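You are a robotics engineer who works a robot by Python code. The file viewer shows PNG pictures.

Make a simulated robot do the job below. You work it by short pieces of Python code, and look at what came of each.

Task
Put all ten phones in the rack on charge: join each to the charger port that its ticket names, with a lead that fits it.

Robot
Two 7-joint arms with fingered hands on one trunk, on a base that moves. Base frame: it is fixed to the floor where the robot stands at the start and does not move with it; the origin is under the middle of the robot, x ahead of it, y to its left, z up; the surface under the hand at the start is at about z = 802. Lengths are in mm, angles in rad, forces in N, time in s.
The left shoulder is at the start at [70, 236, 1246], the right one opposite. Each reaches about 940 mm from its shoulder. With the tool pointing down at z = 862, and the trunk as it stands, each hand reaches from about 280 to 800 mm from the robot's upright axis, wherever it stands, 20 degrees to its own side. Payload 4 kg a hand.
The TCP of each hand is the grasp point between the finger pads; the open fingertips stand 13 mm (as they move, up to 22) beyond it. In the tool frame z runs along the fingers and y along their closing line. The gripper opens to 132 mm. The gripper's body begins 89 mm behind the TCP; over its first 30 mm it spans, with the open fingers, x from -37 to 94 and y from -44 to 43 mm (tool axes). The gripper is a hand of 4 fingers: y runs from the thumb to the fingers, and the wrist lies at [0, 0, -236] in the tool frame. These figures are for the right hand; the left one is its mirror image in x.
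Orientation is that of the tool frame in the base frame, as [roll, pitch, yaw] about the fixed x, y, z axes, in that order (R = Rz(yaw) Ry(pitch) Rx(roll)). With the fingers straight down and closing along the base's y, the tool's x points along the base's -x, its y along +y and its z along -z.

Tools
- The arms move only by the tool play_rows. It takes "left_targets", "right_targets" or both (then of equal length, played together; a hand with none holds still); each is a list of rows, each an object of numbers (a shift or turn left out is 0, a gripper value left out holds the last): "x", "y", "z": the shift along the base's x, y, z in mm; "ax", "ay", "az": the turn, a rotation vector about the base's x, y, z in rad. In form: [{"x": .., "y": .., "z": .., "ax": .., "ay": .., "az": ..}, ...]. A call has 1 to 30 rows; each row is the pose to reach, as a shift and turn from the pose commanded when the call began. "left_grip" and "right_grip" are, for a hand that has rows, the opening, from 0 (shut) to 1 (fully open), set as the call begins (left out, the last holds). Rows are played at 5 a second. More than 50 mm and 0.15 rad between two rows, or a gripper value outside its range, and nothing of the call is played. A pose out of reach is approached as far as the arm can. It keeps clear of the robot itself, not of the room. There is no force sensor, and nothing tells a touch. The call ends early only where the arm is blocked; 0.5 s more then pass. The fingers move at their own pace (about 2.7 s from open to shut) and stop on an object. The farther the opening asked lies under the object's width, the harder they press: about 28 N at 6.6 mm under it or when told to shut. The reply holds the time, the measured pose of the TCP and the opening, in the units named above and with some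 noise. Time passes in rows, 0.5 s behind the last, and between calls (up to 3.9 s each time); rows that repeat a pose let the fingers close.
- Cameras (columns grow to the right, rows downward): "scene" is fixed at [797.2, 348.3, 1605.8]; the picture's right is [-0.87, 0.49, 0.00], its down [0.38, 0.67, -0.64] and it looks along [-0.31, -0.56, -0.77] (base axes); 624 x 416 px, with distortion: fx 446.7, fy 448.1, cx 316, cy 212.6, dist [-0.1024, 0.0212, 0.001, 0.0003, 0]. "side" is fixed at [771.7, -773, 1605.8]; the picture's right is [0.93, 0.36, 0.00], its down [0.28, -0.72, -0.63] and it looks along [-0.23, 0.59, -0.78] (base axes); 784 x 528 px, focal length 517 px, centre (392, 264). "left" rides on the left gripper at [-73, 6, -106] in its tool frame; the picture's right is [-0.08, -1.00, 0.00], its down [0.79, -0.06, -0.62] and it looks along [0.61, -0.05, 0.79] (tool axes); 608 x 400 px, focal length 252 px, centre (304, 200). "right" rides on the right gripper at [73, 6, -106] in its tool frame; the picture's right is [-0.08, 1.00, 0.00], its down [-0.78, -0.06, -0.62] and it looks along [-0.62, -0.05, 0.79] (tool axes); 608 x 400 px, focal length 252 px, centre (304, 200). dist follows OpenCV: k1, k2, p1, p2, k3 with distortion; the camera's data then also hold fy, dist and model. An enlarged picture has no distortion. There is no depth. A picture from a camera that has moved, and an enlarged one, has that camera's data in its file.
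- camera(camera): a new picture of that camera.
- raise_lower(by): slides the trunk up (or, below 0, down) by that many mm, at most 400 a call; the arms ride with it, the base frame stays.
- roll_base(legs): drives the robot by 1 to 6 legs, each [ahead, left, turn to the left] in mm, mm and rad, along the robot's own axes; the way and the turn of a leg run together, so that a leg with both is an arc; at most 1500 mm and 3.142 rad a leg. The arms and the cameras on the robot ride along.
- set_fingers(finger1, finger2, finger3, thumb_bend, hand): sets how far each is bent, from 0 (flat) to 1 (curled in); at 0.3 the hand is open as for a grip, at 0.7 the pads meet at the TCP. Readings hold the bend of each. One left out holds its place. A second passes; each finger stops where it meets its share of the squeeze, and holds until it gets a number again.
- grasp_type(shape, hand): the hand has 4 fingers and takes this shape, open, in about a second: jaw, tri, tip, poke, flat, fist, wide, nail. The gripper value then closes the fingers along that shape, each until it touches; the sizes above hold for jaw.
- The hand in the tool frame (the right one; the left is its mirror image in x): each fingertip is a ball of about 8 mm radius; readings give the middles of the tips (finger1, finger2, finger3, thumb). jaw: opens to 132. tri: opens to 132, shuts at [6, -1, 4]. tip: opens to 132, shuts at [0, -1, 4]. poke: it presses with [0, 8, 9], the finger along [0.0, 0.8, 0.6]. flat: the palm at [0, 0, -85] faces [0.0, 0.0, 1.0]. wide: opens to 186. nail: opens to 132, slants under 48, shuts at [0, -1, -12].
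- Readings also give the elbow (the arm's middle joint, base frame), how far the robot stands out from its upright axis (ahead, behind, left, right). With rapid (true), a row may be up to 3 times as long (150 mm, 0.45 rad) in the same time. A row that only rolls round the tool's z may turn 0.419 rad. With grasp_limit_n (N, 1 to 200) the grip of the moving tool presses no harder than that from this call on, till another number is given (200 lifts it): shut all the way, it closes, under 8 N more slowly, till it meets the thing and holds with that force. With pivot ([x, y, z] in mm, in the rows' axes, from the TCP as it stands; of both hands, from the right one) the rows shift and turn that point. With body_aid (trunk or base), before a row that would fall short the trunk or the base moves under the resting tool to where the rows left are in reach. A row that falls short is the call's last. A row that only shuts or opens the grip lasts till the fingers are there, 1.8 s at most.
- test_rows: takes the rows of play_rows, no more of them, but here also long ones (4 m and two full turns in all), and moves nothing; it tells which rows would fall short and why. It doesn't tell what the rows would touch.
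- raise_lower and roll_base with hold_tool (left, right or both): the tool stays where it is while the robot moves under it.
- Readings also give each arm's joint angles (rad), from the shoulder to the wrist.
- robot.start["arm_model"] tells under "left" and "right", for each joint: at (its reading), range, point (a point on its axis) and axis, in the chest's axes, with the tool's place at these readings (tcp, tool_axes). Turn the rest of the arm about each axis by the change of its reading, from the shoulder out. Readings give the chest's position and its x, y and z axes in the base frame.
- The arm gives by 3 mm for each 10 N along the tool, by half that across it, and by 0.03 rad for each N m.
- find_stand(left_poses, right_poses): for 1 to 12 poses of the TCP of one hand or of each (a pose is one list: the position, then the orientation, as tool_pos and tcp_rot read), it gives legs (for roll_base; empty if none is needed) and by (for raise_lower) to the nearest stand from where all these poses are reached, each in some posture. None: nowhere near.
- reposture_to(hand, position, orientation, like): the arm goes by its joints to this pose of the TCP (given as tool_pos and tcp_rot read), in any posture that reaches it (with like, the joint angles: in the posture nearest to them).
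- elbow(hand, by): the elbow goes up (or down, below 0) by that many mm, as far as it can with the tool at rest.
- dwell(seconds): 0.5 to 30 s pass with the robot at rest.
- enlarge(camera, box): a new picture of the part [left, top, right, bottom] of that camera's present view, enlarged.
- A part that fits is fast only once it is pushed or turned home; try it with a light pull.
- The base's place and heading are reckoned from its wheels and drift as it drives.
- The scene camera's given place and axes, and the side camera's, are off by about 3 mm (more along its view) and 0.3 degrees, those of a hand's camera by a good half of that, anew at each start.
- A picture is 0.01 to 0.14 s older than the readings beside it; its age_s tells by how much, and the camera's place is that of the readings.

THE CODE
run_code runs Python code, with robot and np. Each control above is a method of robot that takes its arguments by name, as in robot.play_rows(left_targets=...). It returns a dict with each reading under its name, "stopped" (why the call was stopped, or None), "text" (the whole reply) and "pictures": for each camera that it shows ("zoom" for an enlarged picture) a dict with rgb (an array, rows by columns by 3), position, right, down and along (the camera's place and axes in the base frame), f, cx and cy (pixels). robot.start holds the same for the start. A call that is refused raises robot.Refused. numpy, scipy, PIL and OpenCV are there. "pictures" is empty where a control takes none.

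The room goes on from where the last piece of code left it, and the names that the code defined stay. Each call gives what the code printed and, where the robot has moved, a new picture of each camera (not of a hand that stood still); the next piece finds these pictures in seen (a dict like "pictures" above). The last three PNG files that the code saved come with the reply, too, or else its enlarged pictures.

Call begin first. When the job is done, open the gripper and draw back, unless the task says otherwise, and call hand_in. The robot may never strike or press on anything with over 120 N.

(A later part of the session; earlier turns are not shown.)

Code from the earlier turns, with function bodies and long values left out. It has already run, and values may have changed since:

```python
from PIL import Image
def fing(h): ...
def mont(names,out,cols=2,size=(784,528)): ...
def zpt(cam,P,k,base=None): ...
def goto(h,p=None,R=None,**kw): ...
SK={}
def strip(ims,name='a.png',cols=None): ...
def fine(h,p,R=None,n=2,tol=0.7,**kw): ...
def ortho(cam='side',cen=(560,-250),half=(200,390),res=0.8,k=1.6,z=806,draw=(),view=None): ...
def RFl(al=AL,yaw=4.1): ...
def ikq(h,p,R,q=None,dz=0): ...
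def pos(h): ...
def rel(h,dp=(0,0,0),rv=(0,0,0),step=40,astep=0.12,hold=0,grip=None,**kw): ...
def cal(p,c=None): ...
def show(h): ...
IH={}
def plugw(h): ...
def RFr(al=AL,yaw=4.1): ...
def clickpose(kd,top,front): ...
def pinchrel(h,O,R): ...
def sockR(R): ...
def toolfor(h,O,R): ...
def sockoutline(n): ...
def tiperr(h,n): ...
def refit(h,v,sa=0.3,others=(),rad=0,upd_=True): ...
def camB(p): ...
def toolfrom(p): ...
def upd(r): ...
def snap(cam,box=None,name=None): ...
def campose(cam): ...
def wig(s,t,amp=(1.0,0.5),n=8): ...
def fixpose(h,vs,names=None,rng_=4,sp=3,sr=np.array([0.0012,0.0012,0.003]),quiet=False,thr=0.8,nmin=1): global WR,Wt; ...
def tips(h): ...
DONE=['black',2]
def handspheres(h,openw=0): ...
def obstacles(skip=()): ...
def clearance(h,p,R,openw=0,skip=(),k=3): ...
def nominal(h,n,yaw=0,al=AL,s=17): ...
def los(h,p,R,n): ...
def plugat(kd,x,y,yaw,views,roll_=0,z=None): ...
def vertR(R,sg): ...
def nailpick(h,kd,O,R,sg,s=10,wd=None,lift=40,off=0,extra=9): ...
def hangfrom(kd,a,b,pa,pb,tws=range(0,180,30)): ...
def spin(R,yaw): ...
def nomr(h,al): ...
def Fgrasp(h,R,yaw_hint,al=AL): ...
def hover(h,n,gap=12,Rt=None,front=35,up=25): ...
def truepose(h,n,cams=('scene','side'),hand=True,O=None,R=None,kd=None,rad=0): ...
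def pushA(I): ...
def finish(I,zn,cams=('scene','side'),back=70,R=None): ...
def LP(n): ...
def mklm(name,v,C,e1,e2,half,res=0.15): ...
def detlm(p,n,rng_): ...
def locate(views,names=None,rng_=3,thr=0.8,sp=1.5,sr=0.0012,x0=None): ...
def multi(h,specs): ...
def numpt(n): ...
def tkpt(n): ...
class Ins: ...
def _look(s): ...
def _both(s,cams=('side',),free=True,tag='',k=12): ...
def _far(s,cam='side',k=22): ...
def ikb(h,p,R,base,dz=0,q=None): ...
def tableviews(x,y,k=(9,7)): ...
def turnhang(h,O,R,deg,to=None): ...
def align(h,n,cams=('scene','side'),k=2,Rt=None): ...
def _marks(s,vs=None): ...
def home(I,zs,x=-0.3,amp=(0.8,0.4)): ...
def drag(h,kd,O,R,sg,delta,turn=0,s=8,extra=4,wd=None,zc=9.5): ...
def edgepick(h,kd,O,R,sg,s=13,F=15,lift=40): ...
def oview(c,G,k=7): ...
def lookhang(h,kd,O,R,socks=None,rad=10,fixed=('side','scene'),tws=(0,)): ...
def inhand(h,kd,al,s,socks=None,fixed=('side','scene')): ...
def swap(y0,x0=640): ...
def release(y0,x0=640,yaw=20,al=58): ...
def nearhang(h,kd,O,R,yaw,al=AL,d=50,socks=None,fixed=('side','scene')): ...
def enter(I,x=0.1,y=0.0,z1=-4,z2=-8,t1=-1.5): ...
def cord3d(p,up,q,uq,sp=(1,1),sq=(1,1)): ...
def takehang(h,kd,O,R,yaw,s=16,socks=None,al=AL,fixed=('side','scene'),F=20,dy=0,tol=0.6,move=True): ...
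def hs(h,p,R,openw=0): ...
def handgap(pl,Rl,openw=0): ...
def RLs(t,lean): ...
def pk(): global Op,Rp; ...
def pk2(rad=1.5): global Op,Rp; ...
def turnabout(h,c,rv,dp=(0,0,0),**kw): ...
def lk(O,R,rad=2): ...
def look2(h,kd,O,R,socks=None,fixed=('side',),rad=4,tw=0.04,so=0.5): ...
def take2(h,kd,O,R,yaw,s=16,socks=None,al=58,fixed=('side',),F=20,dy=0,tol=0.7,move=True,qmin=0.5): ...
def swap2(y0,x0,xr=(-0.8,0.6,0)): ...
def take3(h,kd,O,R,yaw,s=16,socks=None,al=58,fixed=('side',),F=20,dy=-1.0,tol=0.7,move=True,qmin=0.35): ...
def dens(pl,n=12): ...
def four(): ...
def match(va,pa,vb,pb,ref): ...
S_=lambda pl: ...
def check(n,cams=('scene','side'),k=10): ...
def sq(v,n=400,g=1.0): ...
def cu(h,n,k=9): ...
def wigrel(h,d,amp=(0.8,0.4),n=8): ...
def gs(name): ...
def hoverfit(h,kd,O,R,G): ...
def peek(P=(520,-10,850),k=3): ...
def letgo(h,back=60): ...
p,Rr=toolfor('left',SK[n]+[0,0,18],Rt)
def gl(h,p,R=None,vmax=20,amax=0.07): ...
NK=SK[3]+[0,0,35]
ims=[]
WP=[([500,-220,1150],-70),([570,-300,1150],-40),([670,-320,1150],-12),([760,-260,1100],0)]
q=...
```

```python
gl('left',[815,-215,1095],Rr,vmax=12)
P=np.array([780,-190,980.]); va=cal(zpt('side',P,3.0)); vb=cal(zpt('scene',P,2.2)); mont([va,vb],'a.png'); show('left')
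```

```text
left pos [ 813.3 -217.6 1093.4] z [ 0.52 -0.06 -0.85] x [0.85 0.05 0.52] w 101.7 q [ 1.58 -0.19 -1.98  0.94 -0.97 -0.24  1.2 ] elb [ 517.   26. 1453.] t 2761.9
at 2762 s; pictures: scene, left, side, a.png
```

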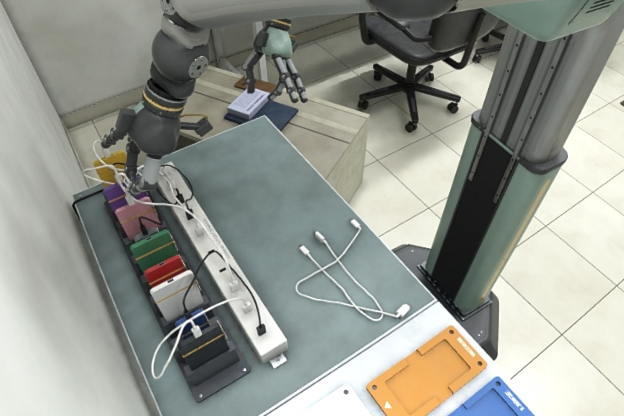

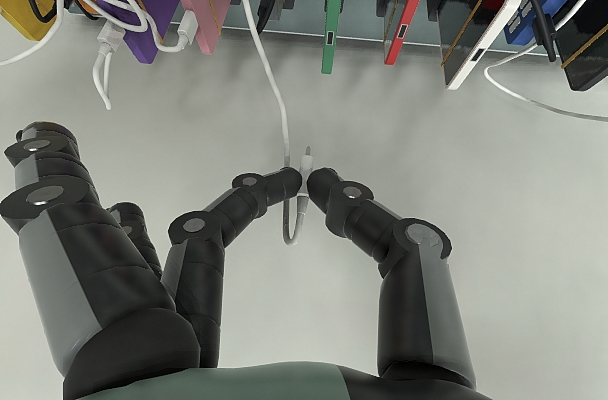

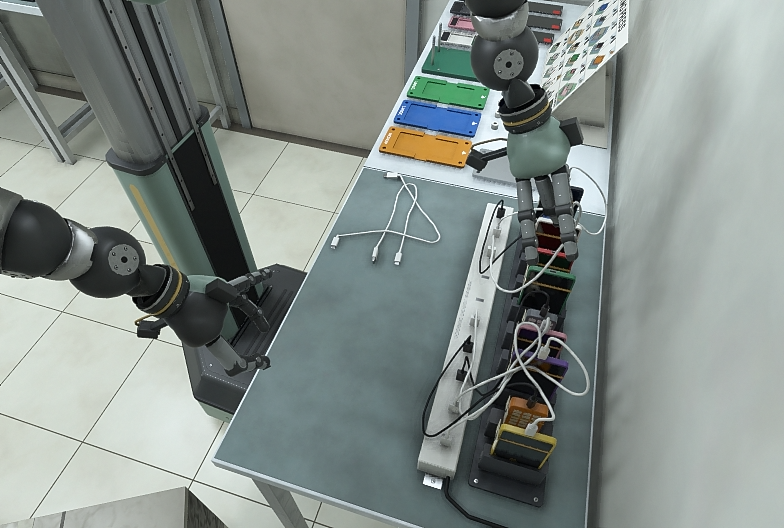

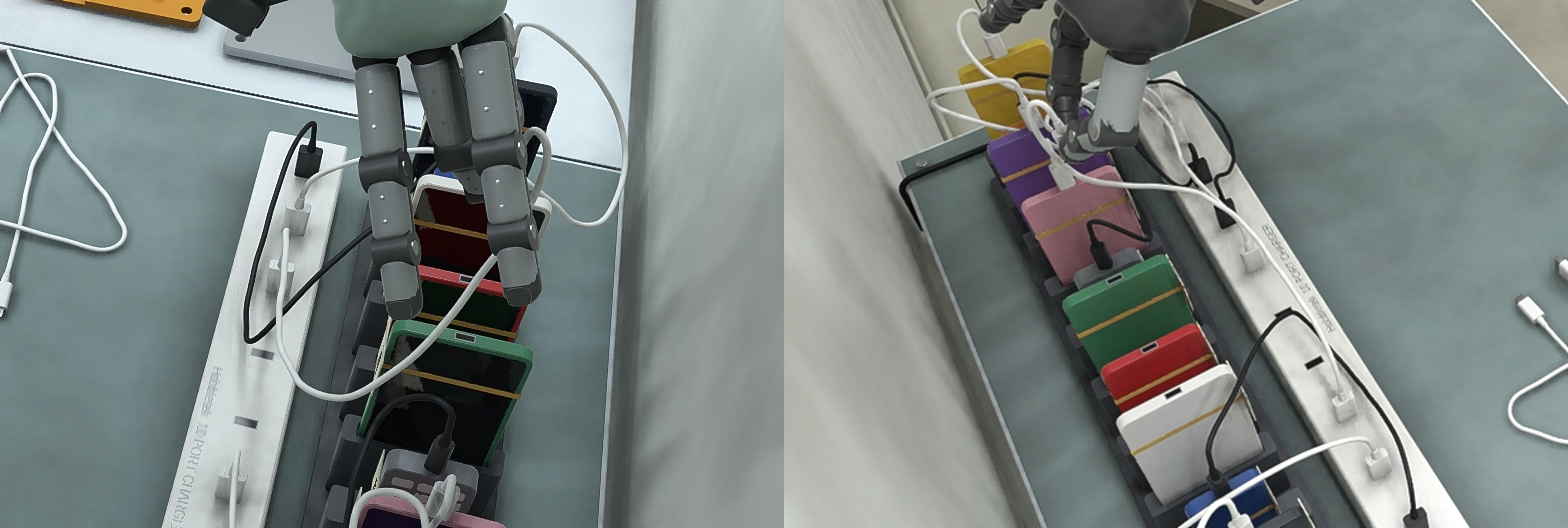

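```python
print(ikq('left',[890,-140,1030],Rr),clearance('left',np.array([890,-150,1000.]),Rr,k=4))
gl('left',[835,-90,1100],Rr,vmax=15); a1=sq(snap('left',[104,0,504,400]),400)
gl('left',[880,-100,1070],Rr,vmax=12)
P=np.array([800,-160,980.]); va=cal(zpt('side',P,3.0)); vb=cal(zpt('scene',P,2.2)); mont([va,vb],'a.png'); show('left')
```

```text
(array([ 1.13, -0.13, -1.05,  0.52, -0.67, -0.77, -0.01]), np.float64(0.0), 0.27, array([ 490.,   56., 1329.])) [(44.8, 'thumb', 'white'), (49.7, 'f1', 'green'), (51.4, 'f2', 'red'), (51.8, 'thumb', 'red')]
left pos [ 880.  -102.3 1068.1] z [ 0.52 -0.04 -0.85] x [0.85 0.05 0.52] w 101.7 q [ 1.55 -0.01 -2.05  0.88 -0.82 -0.15  1.01] elb [ 525.   91. 1438.] t 2766.7
at 2767 s; pictures: scene, left, side, a.png
```

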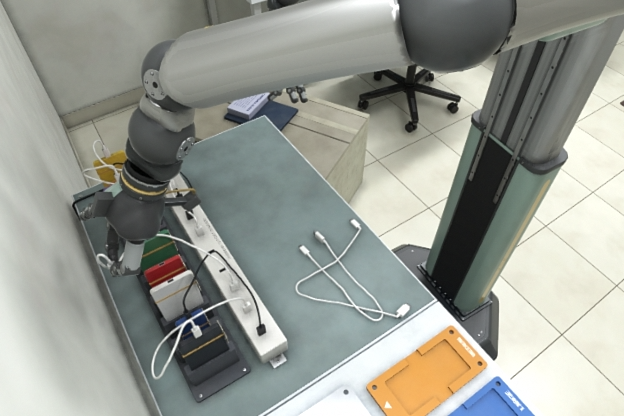

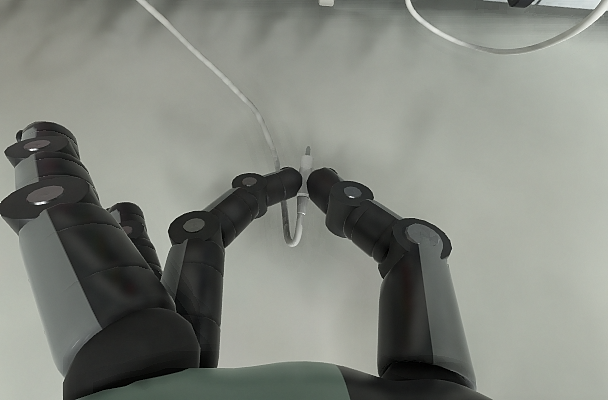

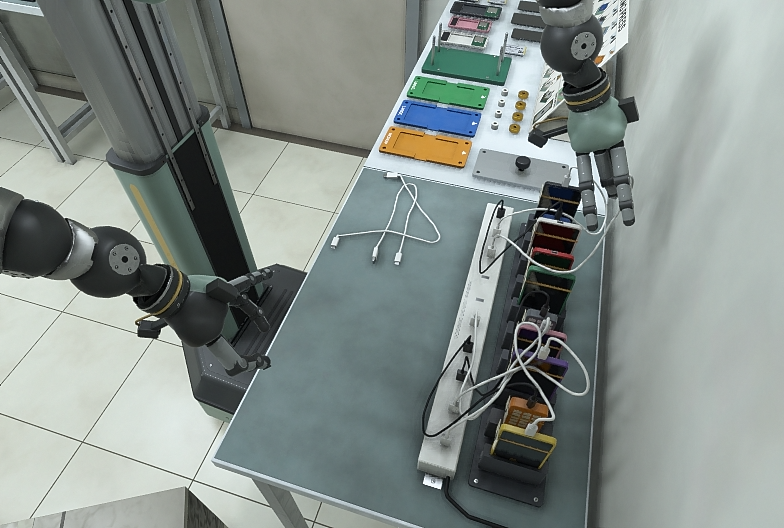

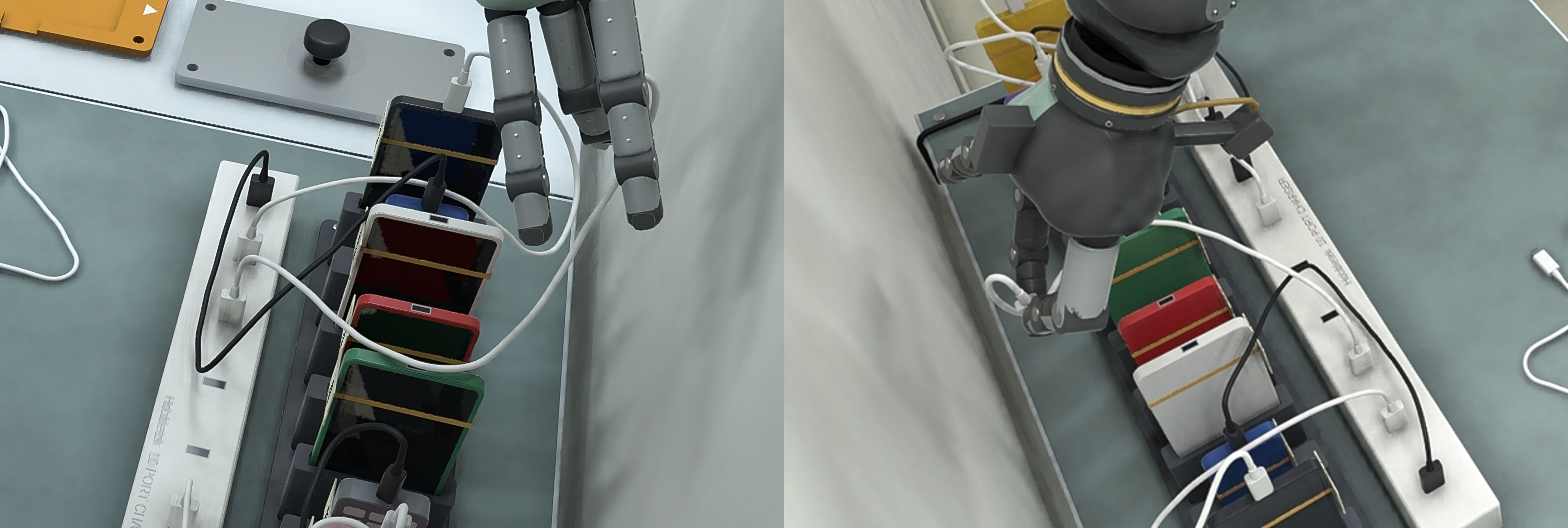

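```python
gl('left',[892,-40,1075],Rr,vmax=12); gl('left',[900,-50,1025],Rr,vmax=10)
P=np.array([810,-150,970.]); va=cal(zpt('side',P,3.0)); vb=cal(zpt('scene',P,2.2)); mont([va,vb],'a.png'); show('left')
```

```text
left pos [ 899.3  -49.7 1028. ] z [ 0.52 -0.05 -0.85] x [0.85 0.05 0.52] w 101.7 q [ 1.47  0.04 -2.1   0.78 -0.7  -0.09  0.92] elb [ 522.  110. 1406.] t 2770.3
at 2770 s; pictures: scene, left, side, a.png
```

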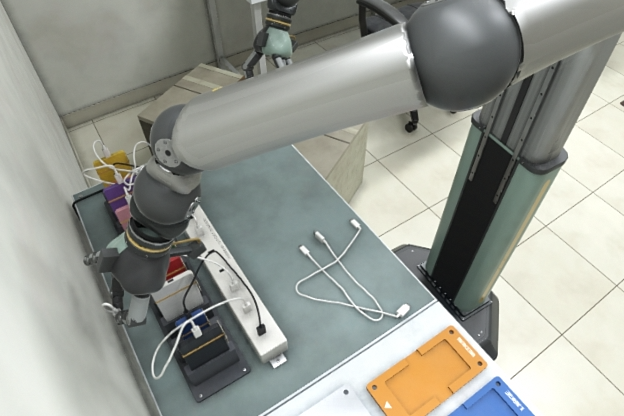

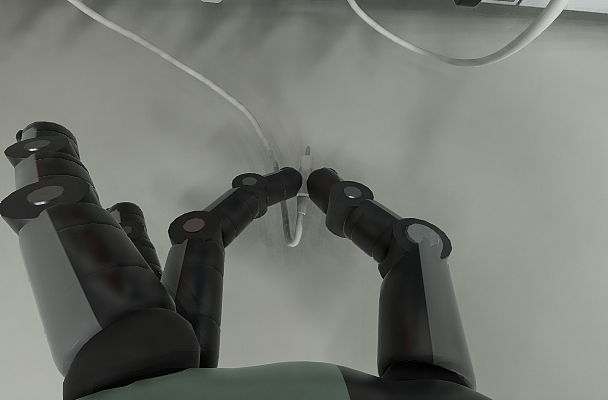

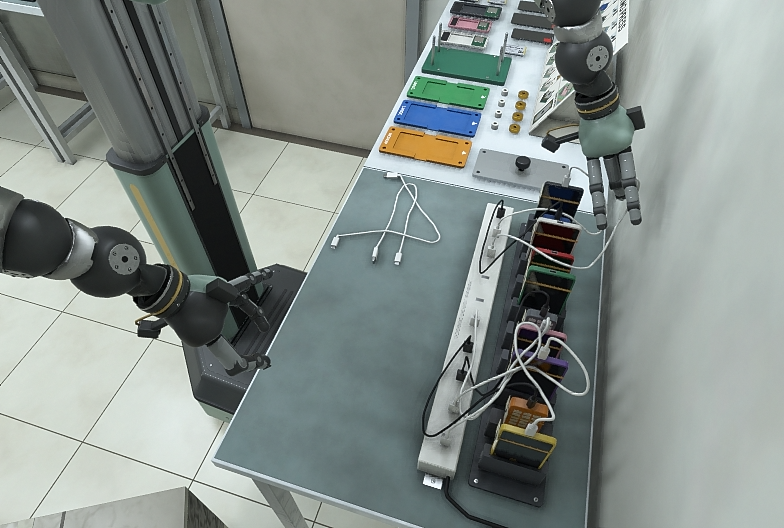

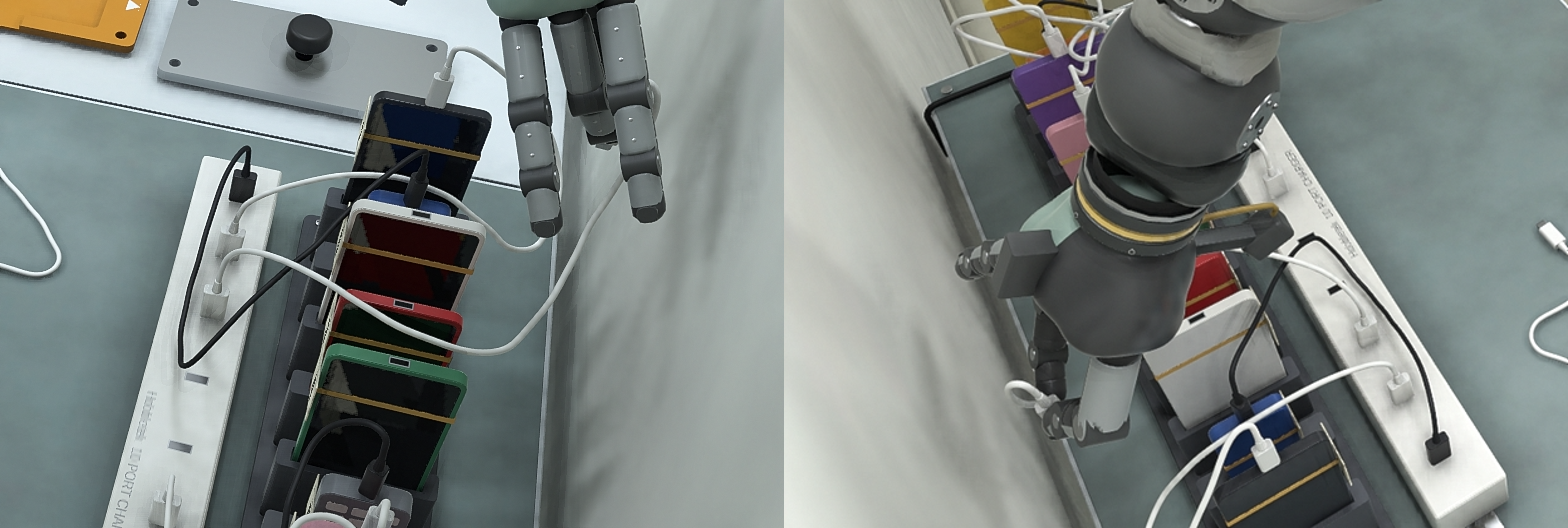

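```python
print(clearance('left',np.array([900,-70,985.]),Rr,k=4),ikq('left',[900,-70,985],Rr))
gl('left',[902,-62,985],Rr,vmax=8)
P=np.array([820,-170,960.]); va=cal(zpt('side',P,3.5)); vb=cal(zpt('right',P,3.5)); mont([va,vb],'a.png'); show('left')
```

```text
[(36.8, 'f1', 'green'), (37.6, 'f3', 'wall'), (39.4, 'f1', 'red'), (39.8, 'f2', 'white')] (array([ 1.15, -0.03, -1.31,  0.47, -0.69, -0.5 ,  0.15]), np.float64(0.0), 0.37, array([ 496.,   86., 1327.]))
left pos [903.5 -63.4 984. ] z [ 0.52 -0.05 -0.85] x [0.85 0.04 0.52] w 101.7 q [ 1.35 -0.08 -2.13  0.53 -0.65 -0.03  0.85] elb [ 510.   70. 1367.] t 2772.0
at 2772 s; pictures: scene, left, side, a.png
```

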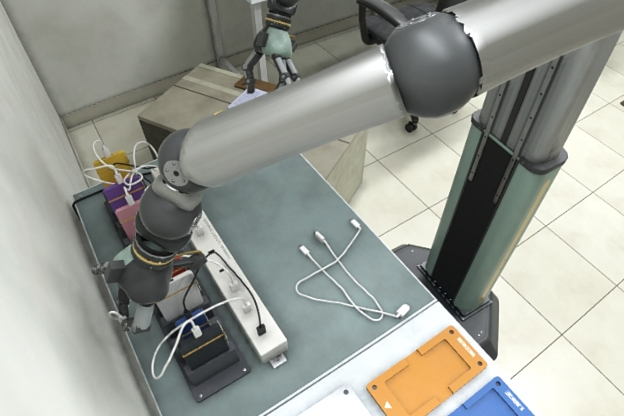

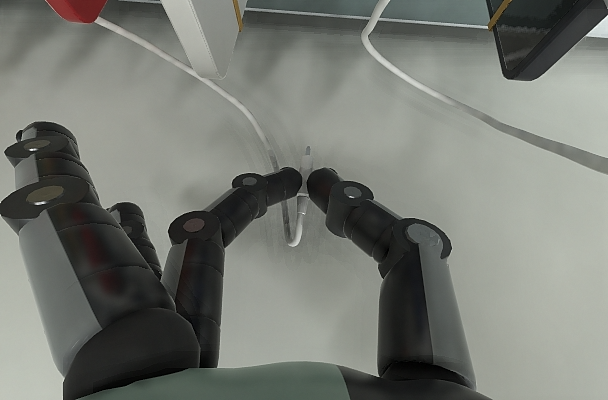

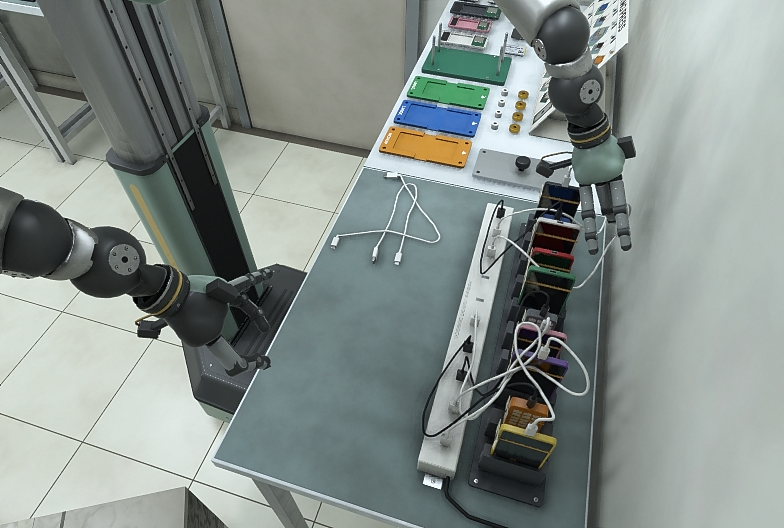

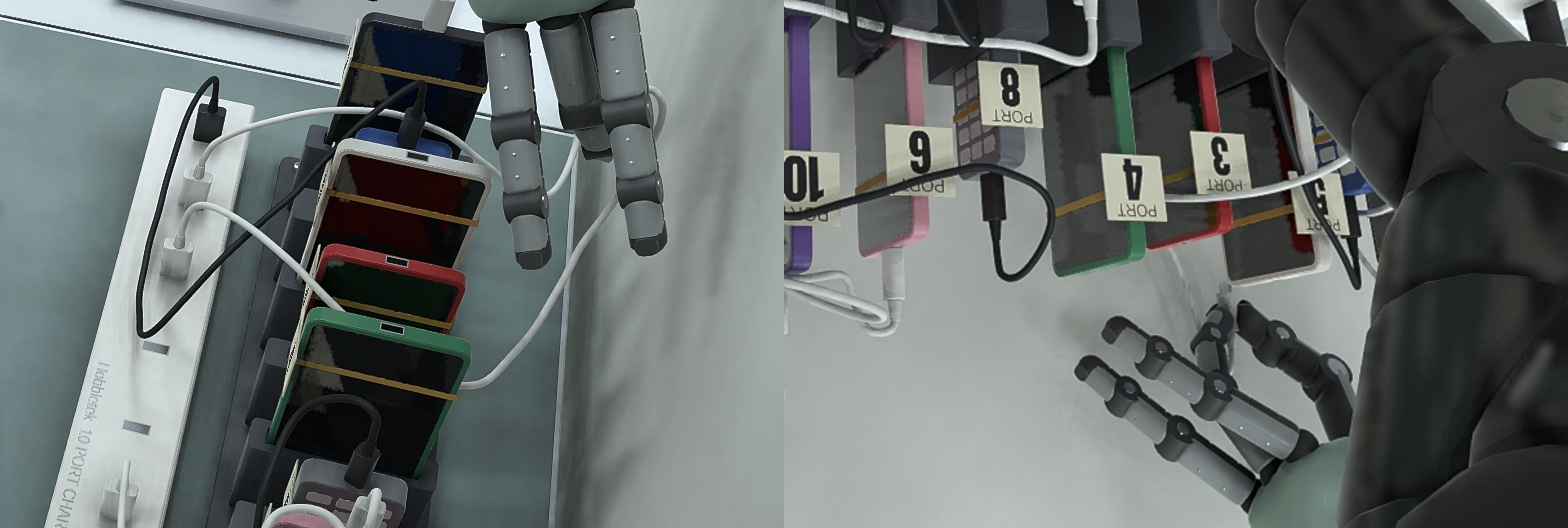

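```python
gl('left',[895,-150,990],Rr,vmax=10)
O,R=plugw('left'); p,Rr=toolfor('left',SK['red']+[0,0,18],sockR(R))
gl('left',p+[0,0,6],Rr,vmax=10); r=fine('left',p,Rr,step=6)
P=np.array([820,-170,960.]); va=cal(zpt('side',P,3.5)); vb=cal(zpt('scene',P,2.6)); mont([va,vb],'a.png'); show('left')
```

```text
left pos [ 820.8 -158.3  986.3] z [ 0.52 -0.05 -0.85] x [0.85 0.05 0.52] w 101.3 q [ 0.75 -0.05 -0.82  1.   -0.32 -1.1  -0.41] elb [ 429.   84. 1223.] t 2782.5
at 2783 s; pictures: scene, left, side, a.png
```

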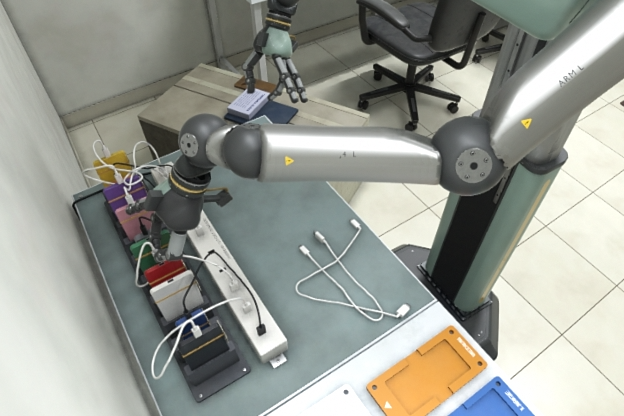

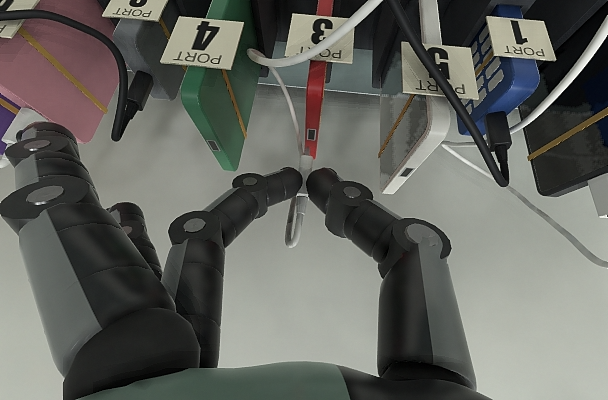

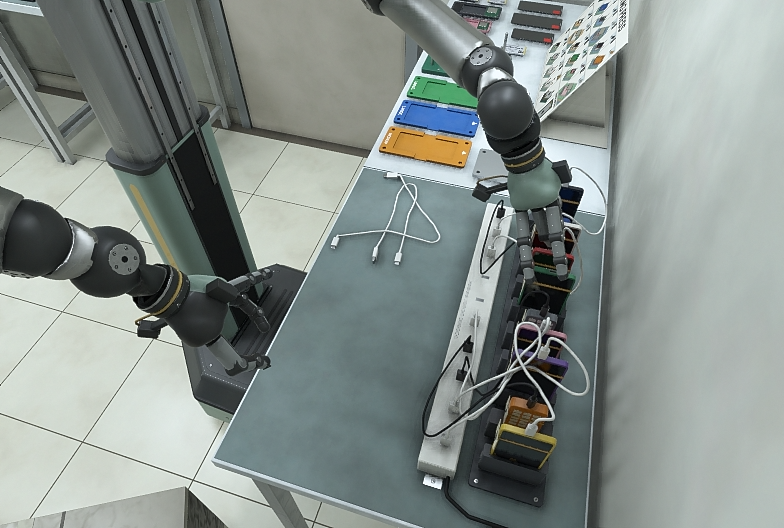

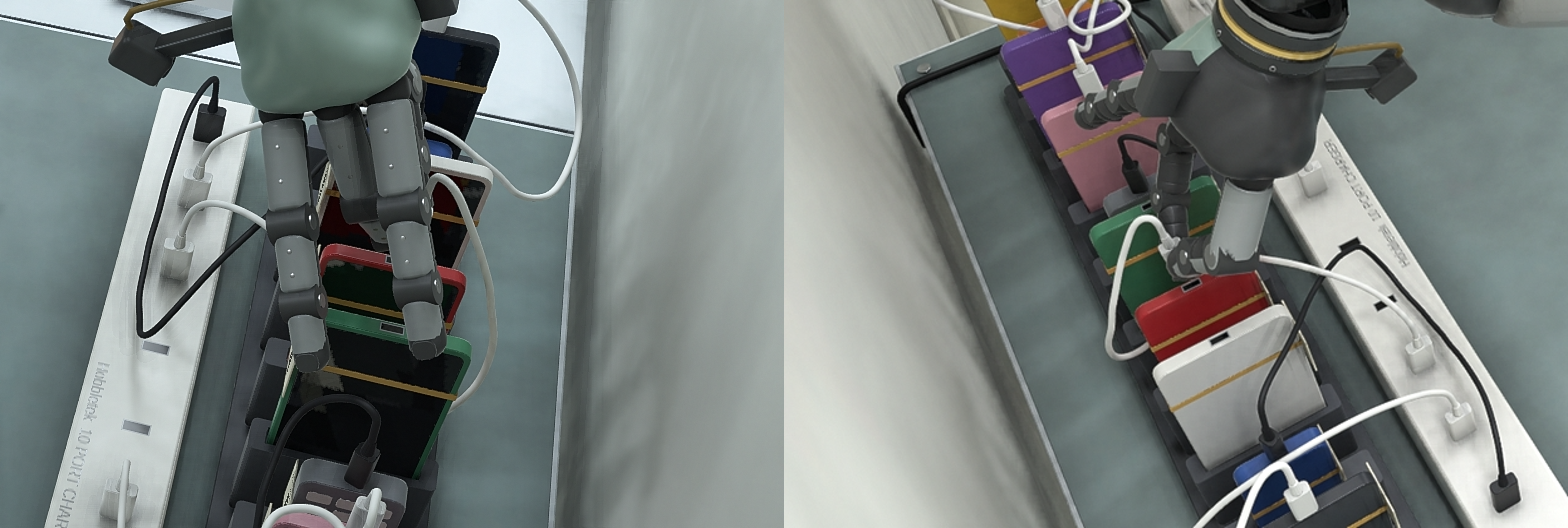

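```python
ih0=IH['left']; I=align('left','red',cams=('scene',)); print(ih0[1],IH['left'][1]); I.close(8); strip(I.first+I.ims[-2:])
```

```text
fixpose [ 0.08 -0.08  0.11] [-0. -0. -0.] 0.09 ['red', 'red'] 
marks ['t']
tip [ 0.26 -1.11  9.81] front [ 0.49 -1.05 16.31] tilt [-2.  -0.5  2.2] [(63, 0.83), (39, 0.74)]
fixpose [0.05 0.89 0.08] [ 0.  -0.   0.1] 0.07 ['red', 'red'] 
marks ['t']
tip [-0.13 -0.25 11.03] front [-0.06 -0.26 17.53] tilt [-0.6  0.1 -0.8] [(64, 0.83), (37, 0.78)]
start tip [-0.07 -0.29 11.27] cmd [-0.07 -0.29 11.27] tilt [-1.   0.1 -1.1] slip [-0.3  0.1  0. ] [ 0.3 -0.  -0.4] [(53, 0.87)]
hover tip [0.41 1.33 2.45] cmd [0.2  0.67 3.02] tilt [-0.9  0.2 -1.4] slip [ 0.1 -0.1 -0. ] [0.3 0.2 0.1] [(62, 0.84)]
hover tip [-0.78  0.08  2.69] cmd [-0.26  0.03  3.03] tilt [-0.7  0.2 -1.2] slip [ 0.2 -0.1 -0. ] [-0.1 -0.   0.3] [(62, 0.82)]
[-5.67 -1.01 17.16] [-6.11 -0.63 18.04]
at 2786 s; pictures: scene, left, side, a.png
```

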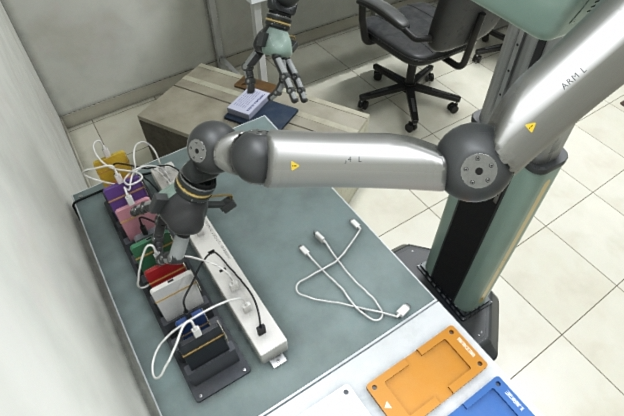

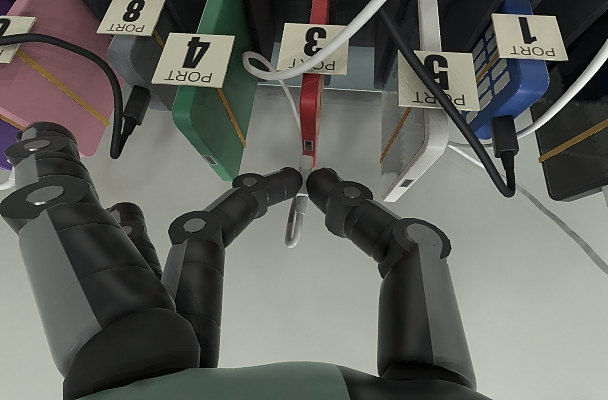

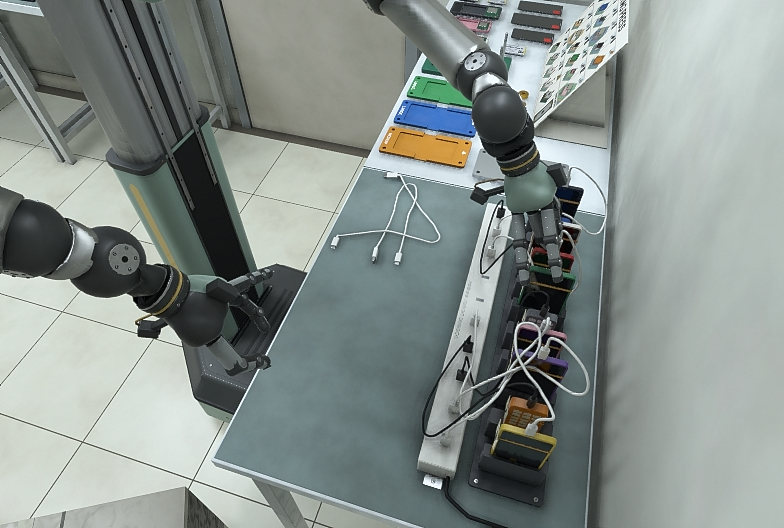

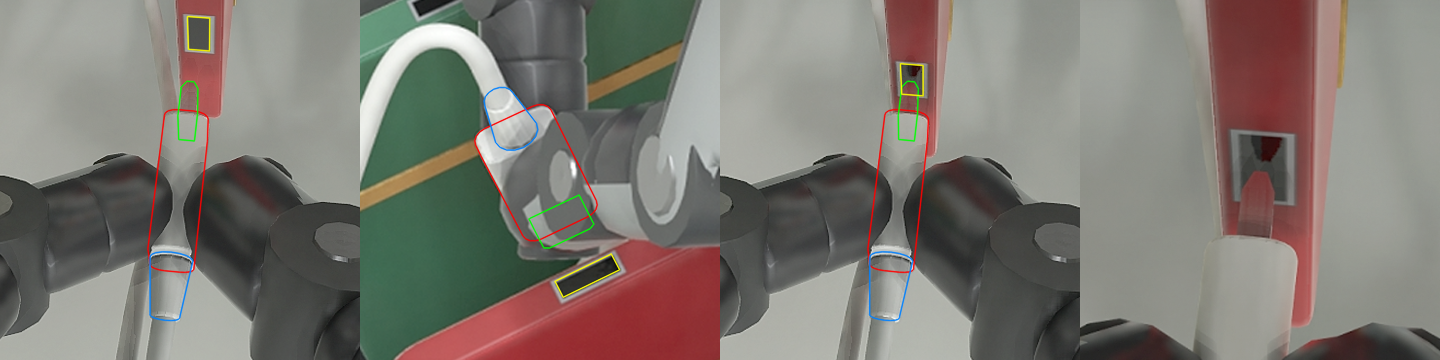

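```python
I.ims=[]
I.wig([0.2,-0.1,-3],amp=(0.6,0.3)); e=I.meas(False,'enter'); I.close(8)
if e[2]<-0.4:
    I.wig([0.1,-0.1,-6],amp=(0.6,0.4)); e=I.meas(False,'push'); I.close(8)
I.pics(4)
```

```text
fixpose [0. 0. 0.] [0. 0. 0.] 0 [] NOT APPLIED
enter tip [ 0.37  0.8  -1.28] cmd [ 0.2 -0.1 -3. ] tilt [-0.5  0.  -1.1] slip [ 0.1 -0.   0.1] [-0.2 -0.2  0.2] [(63, 0.86)]
fixpose [0. 0. 0.] [0. 0. 0.] 0 [] NOT APPLIED
push tip [-1.28 -0.44 -2.76] cmd [ 0.1 -0.1 -6. ] tilt [-0.3  0.7 -1.4] slip [-0.   0.  -0.1] [ 0.4  0.7 -0. ] [(63, 0.86)]
at 2790 s; pictures: scene, left, side, a.png
```

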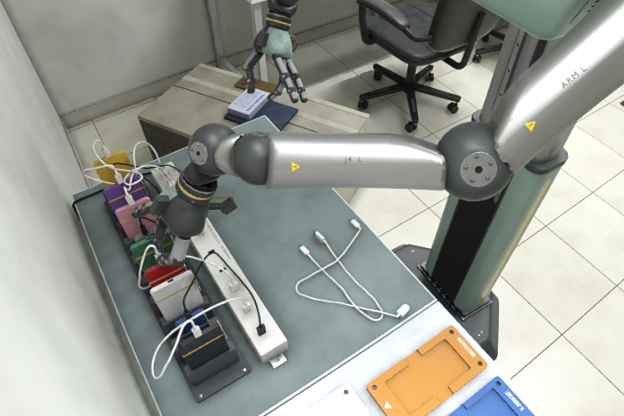

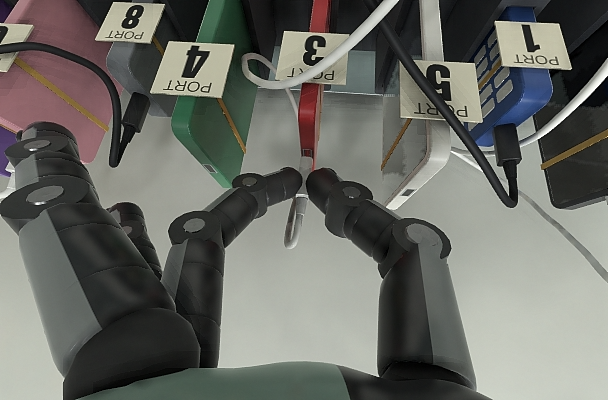

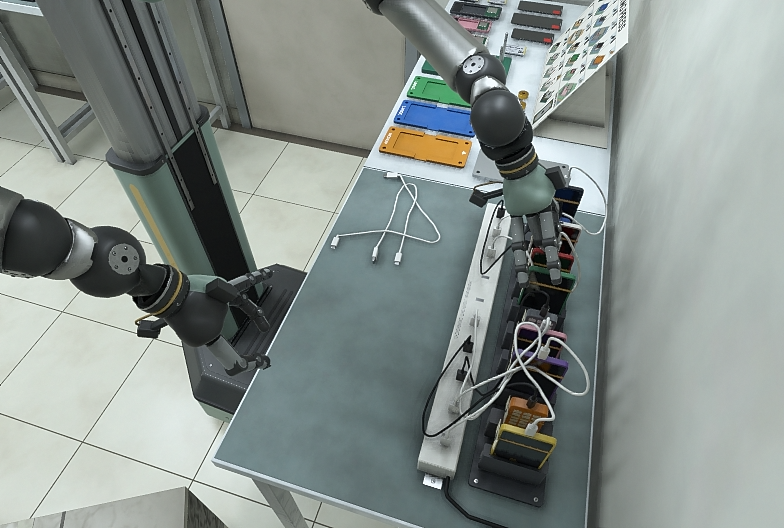

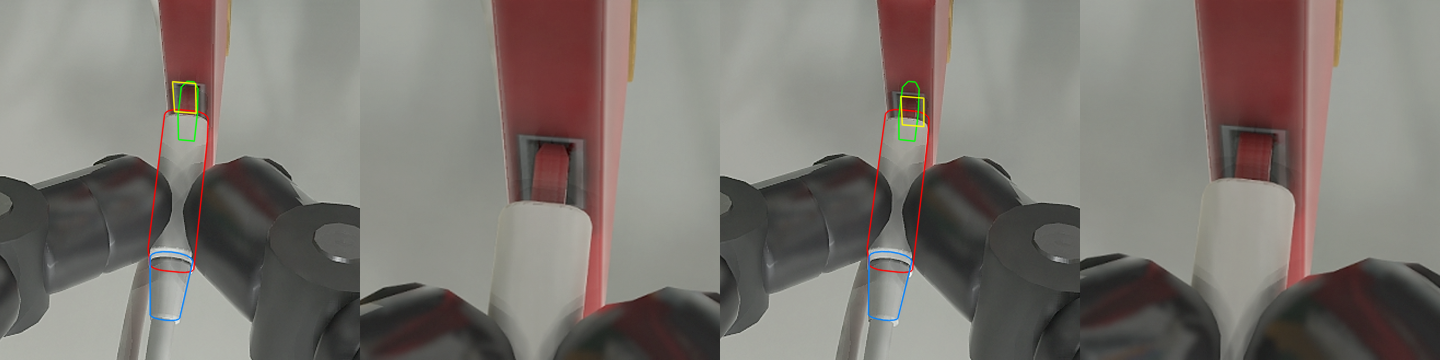

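```python
I.ims=[]
for z in (-9,-12,-14.5):
    I.wig([0.1,-0.1,z],amp=(0.7,0.4)); e=I.meas(False,'push'); I.close(8)
strip(I.ims[1::2]+[I.ims[-2]]); fing('left')
```

```text
fixpose [0. 0. 0.] [0. 0. 0.] 0 [] NOT APPLIED
push tip [-0.27 -0.55 -4.39] cmd [ 0.1 -0.1 -9. ] tilt [-0.3  1.1 -1.4] slip [-0.3  0.2 -0.1] [-0.1  0.4 -0.1] [(62, 0.77)]
fixpose [0. 0. 0.] [0. 0. 0.] 0 [] NOT APPLIED
push tip [-1.07 -0.87 -8.18] cmd [  0.1  -0.1 -12. ] tilt [-0.3  0.7 -1.5] slip [ 0.1 -0.1  0.1] [ 0.  -0.4 -0. ] [(62, 0.74)]
fixpose [0. 0. 0.] [0. 0. 0.] 0 [] NOT APPLIED
push tip [ 0.82 -1.1  -8.52] cmd [  0.1  -0.1 -14.5] tilt [-0.3  0.6 -1.5] slip [-0.5  0.3 -0. ] [ 0.   0.1 -0.1] [(61, 0.75)]
left fingers w 100.8 bend [0.01, 0.71, 0.1, 0.68] tips [[-22.0, 102.5, -13.1], [-0.2, 8.3, 4.2], [23.0, 94.7, -5.5], [-0.4, -10.2, 2.2]] t 2796.0
at 2796 s; pictures: scene, left, side, a.png
```

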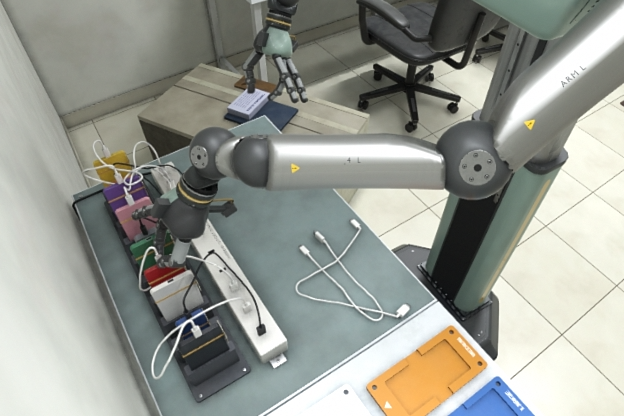

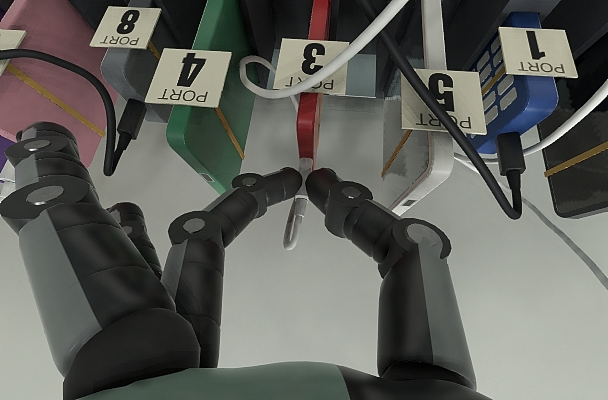

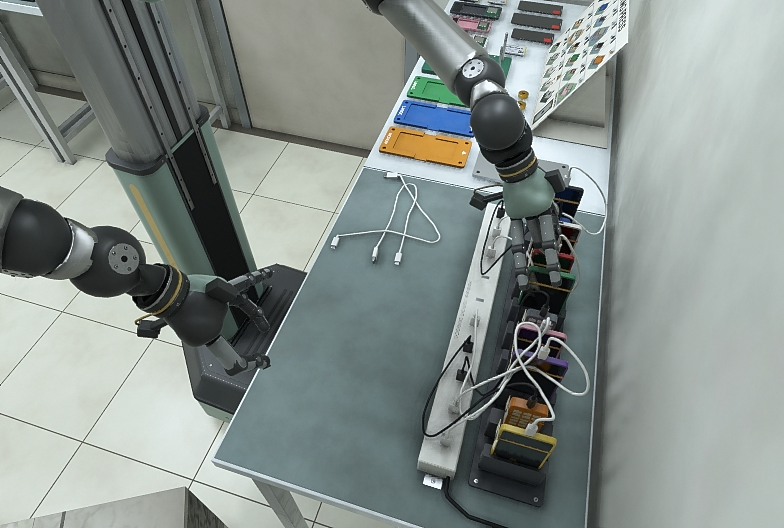

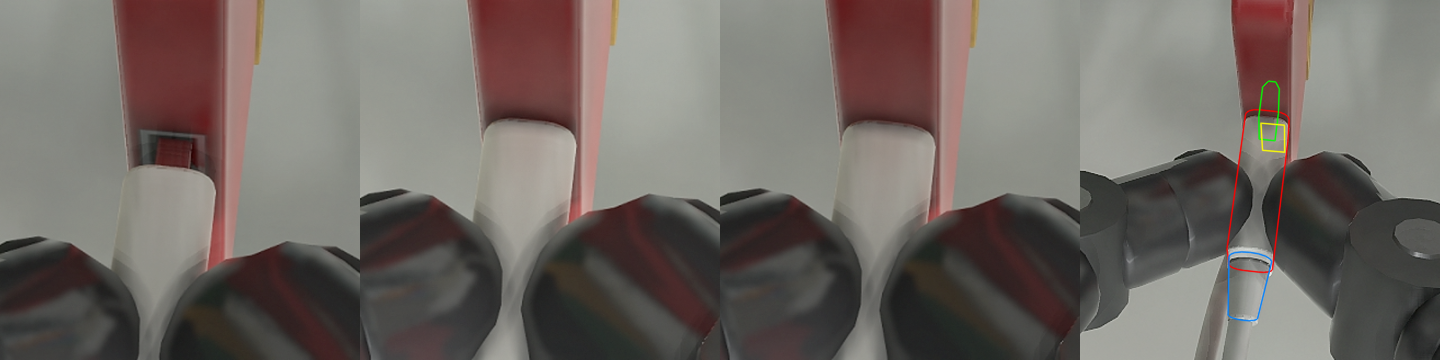

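```python
O=finish(I,-8.3,cams=('scene',)); show('left'); print(DONE)
strip([I.ims[-1],cu('left','red'),sq(zpt('left',SK['blue']+[0,0,6],9),360,0.7),sq(zpt('left',SK['grey']+[0,0,6],9),360,0.7)])
```

```text
light pull: hand rose 2.8
left fingers w 114.9 bend [0.0, 0.63, 0.0, 0.62] tips [[-22.2, 104.0, -15.0], [-0.2, 20.5, 5.5], [23.1, 104.4, -13.3], [-0.6, -23.0, 2.3]] t 2801.0
tip [-0.07  0.56 -6.77] front [-0.09  0.56 -0.27] tilt [ 0.2 -0.  -0.5] [(98, 0.81), (84, 0.83)]
left pos [ 750.5 -148.9 1024.9] z [ 0.55 -0.06 -0.83] x [0.83 0.01 0.55] w 114.9 q [ 0.58  0.08 -0.81  1.45 -0.39 -1.32 -0.36] elb [ 386.  131. 1184.] t 2804.4
['black', 2, 1, 'blue', 8, 'grey', 6, 'pink', 7, 'orange', 10, 'purple', 9, 'yellow', 3, 'red']
at 2804 s; pictures: scene, left, side, a.png
```

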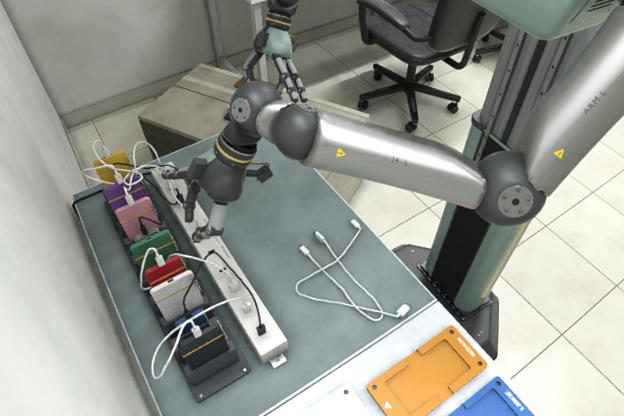

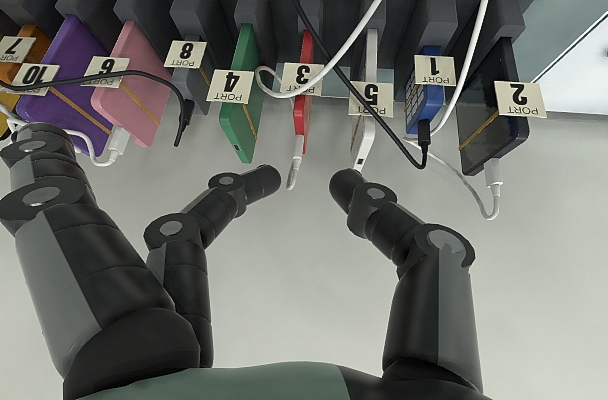

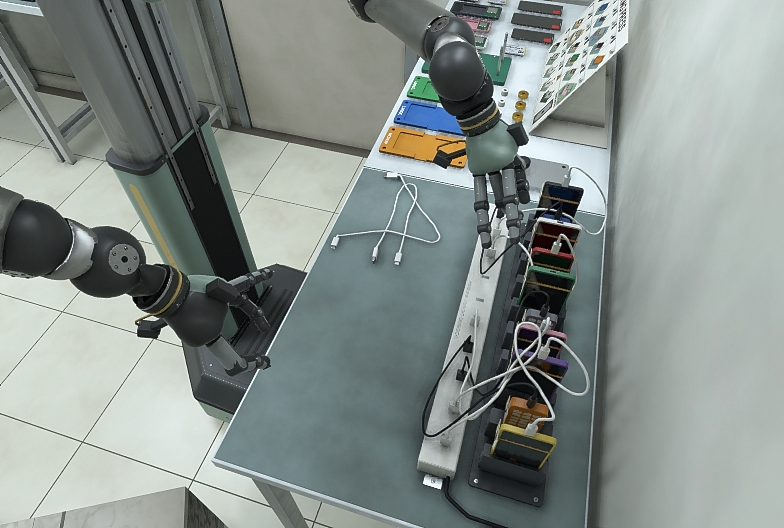

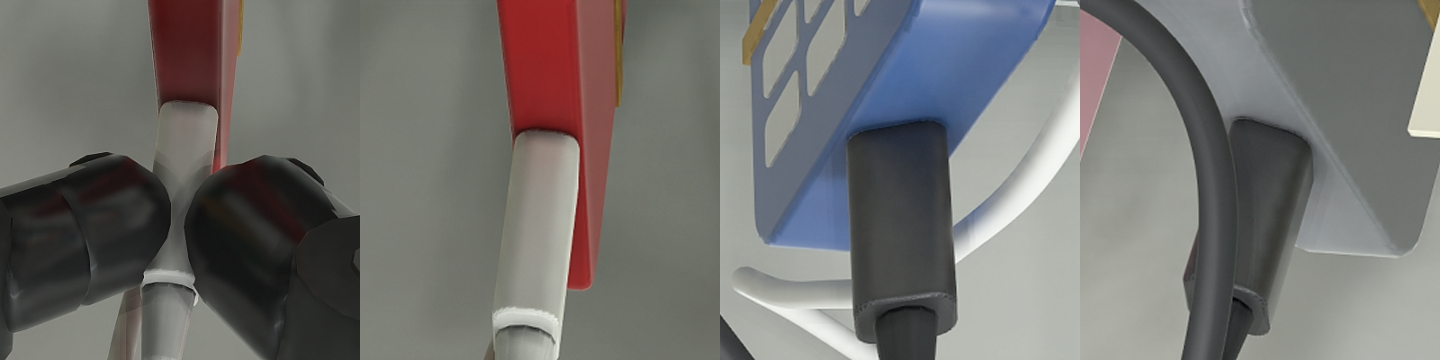

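```python
rel('left',(-60,20,60),step=25)
r=goto('left',[600,180,1120],RFl(58,-50),step=35,astep=0.12,grip=0.3,grasp_limit_n=200); show('left')
im,p_=ortho('side',cen=(530,-60),half=(170,180),res=0.45,k=2.8); im2,_=ortho('scene',cen=(530,-60),half=(170,180),res=0.45,k=2.4); Image.fromarray(np.hstack([im,im2])).save('a.png')
```

```text
SHORT left [-21.04  67.14   8.4 ] 0.18 [ 0.14 -0.17  0.17  2.16  0.65 -1.98 -3.02]
left pos [ 621.   112.9 1111.6] z [ 0.41 -0.35 -0.84] x [ 0.65 -0.53  0.54] w 40.8 q [ 0.14 -0.17  0.17  2.16  0.65 -1.98 -3.02] elb [ 257.   68. 1127.] t 2810.1
at 2810 s; pictures: scene, left, side, a.png
```

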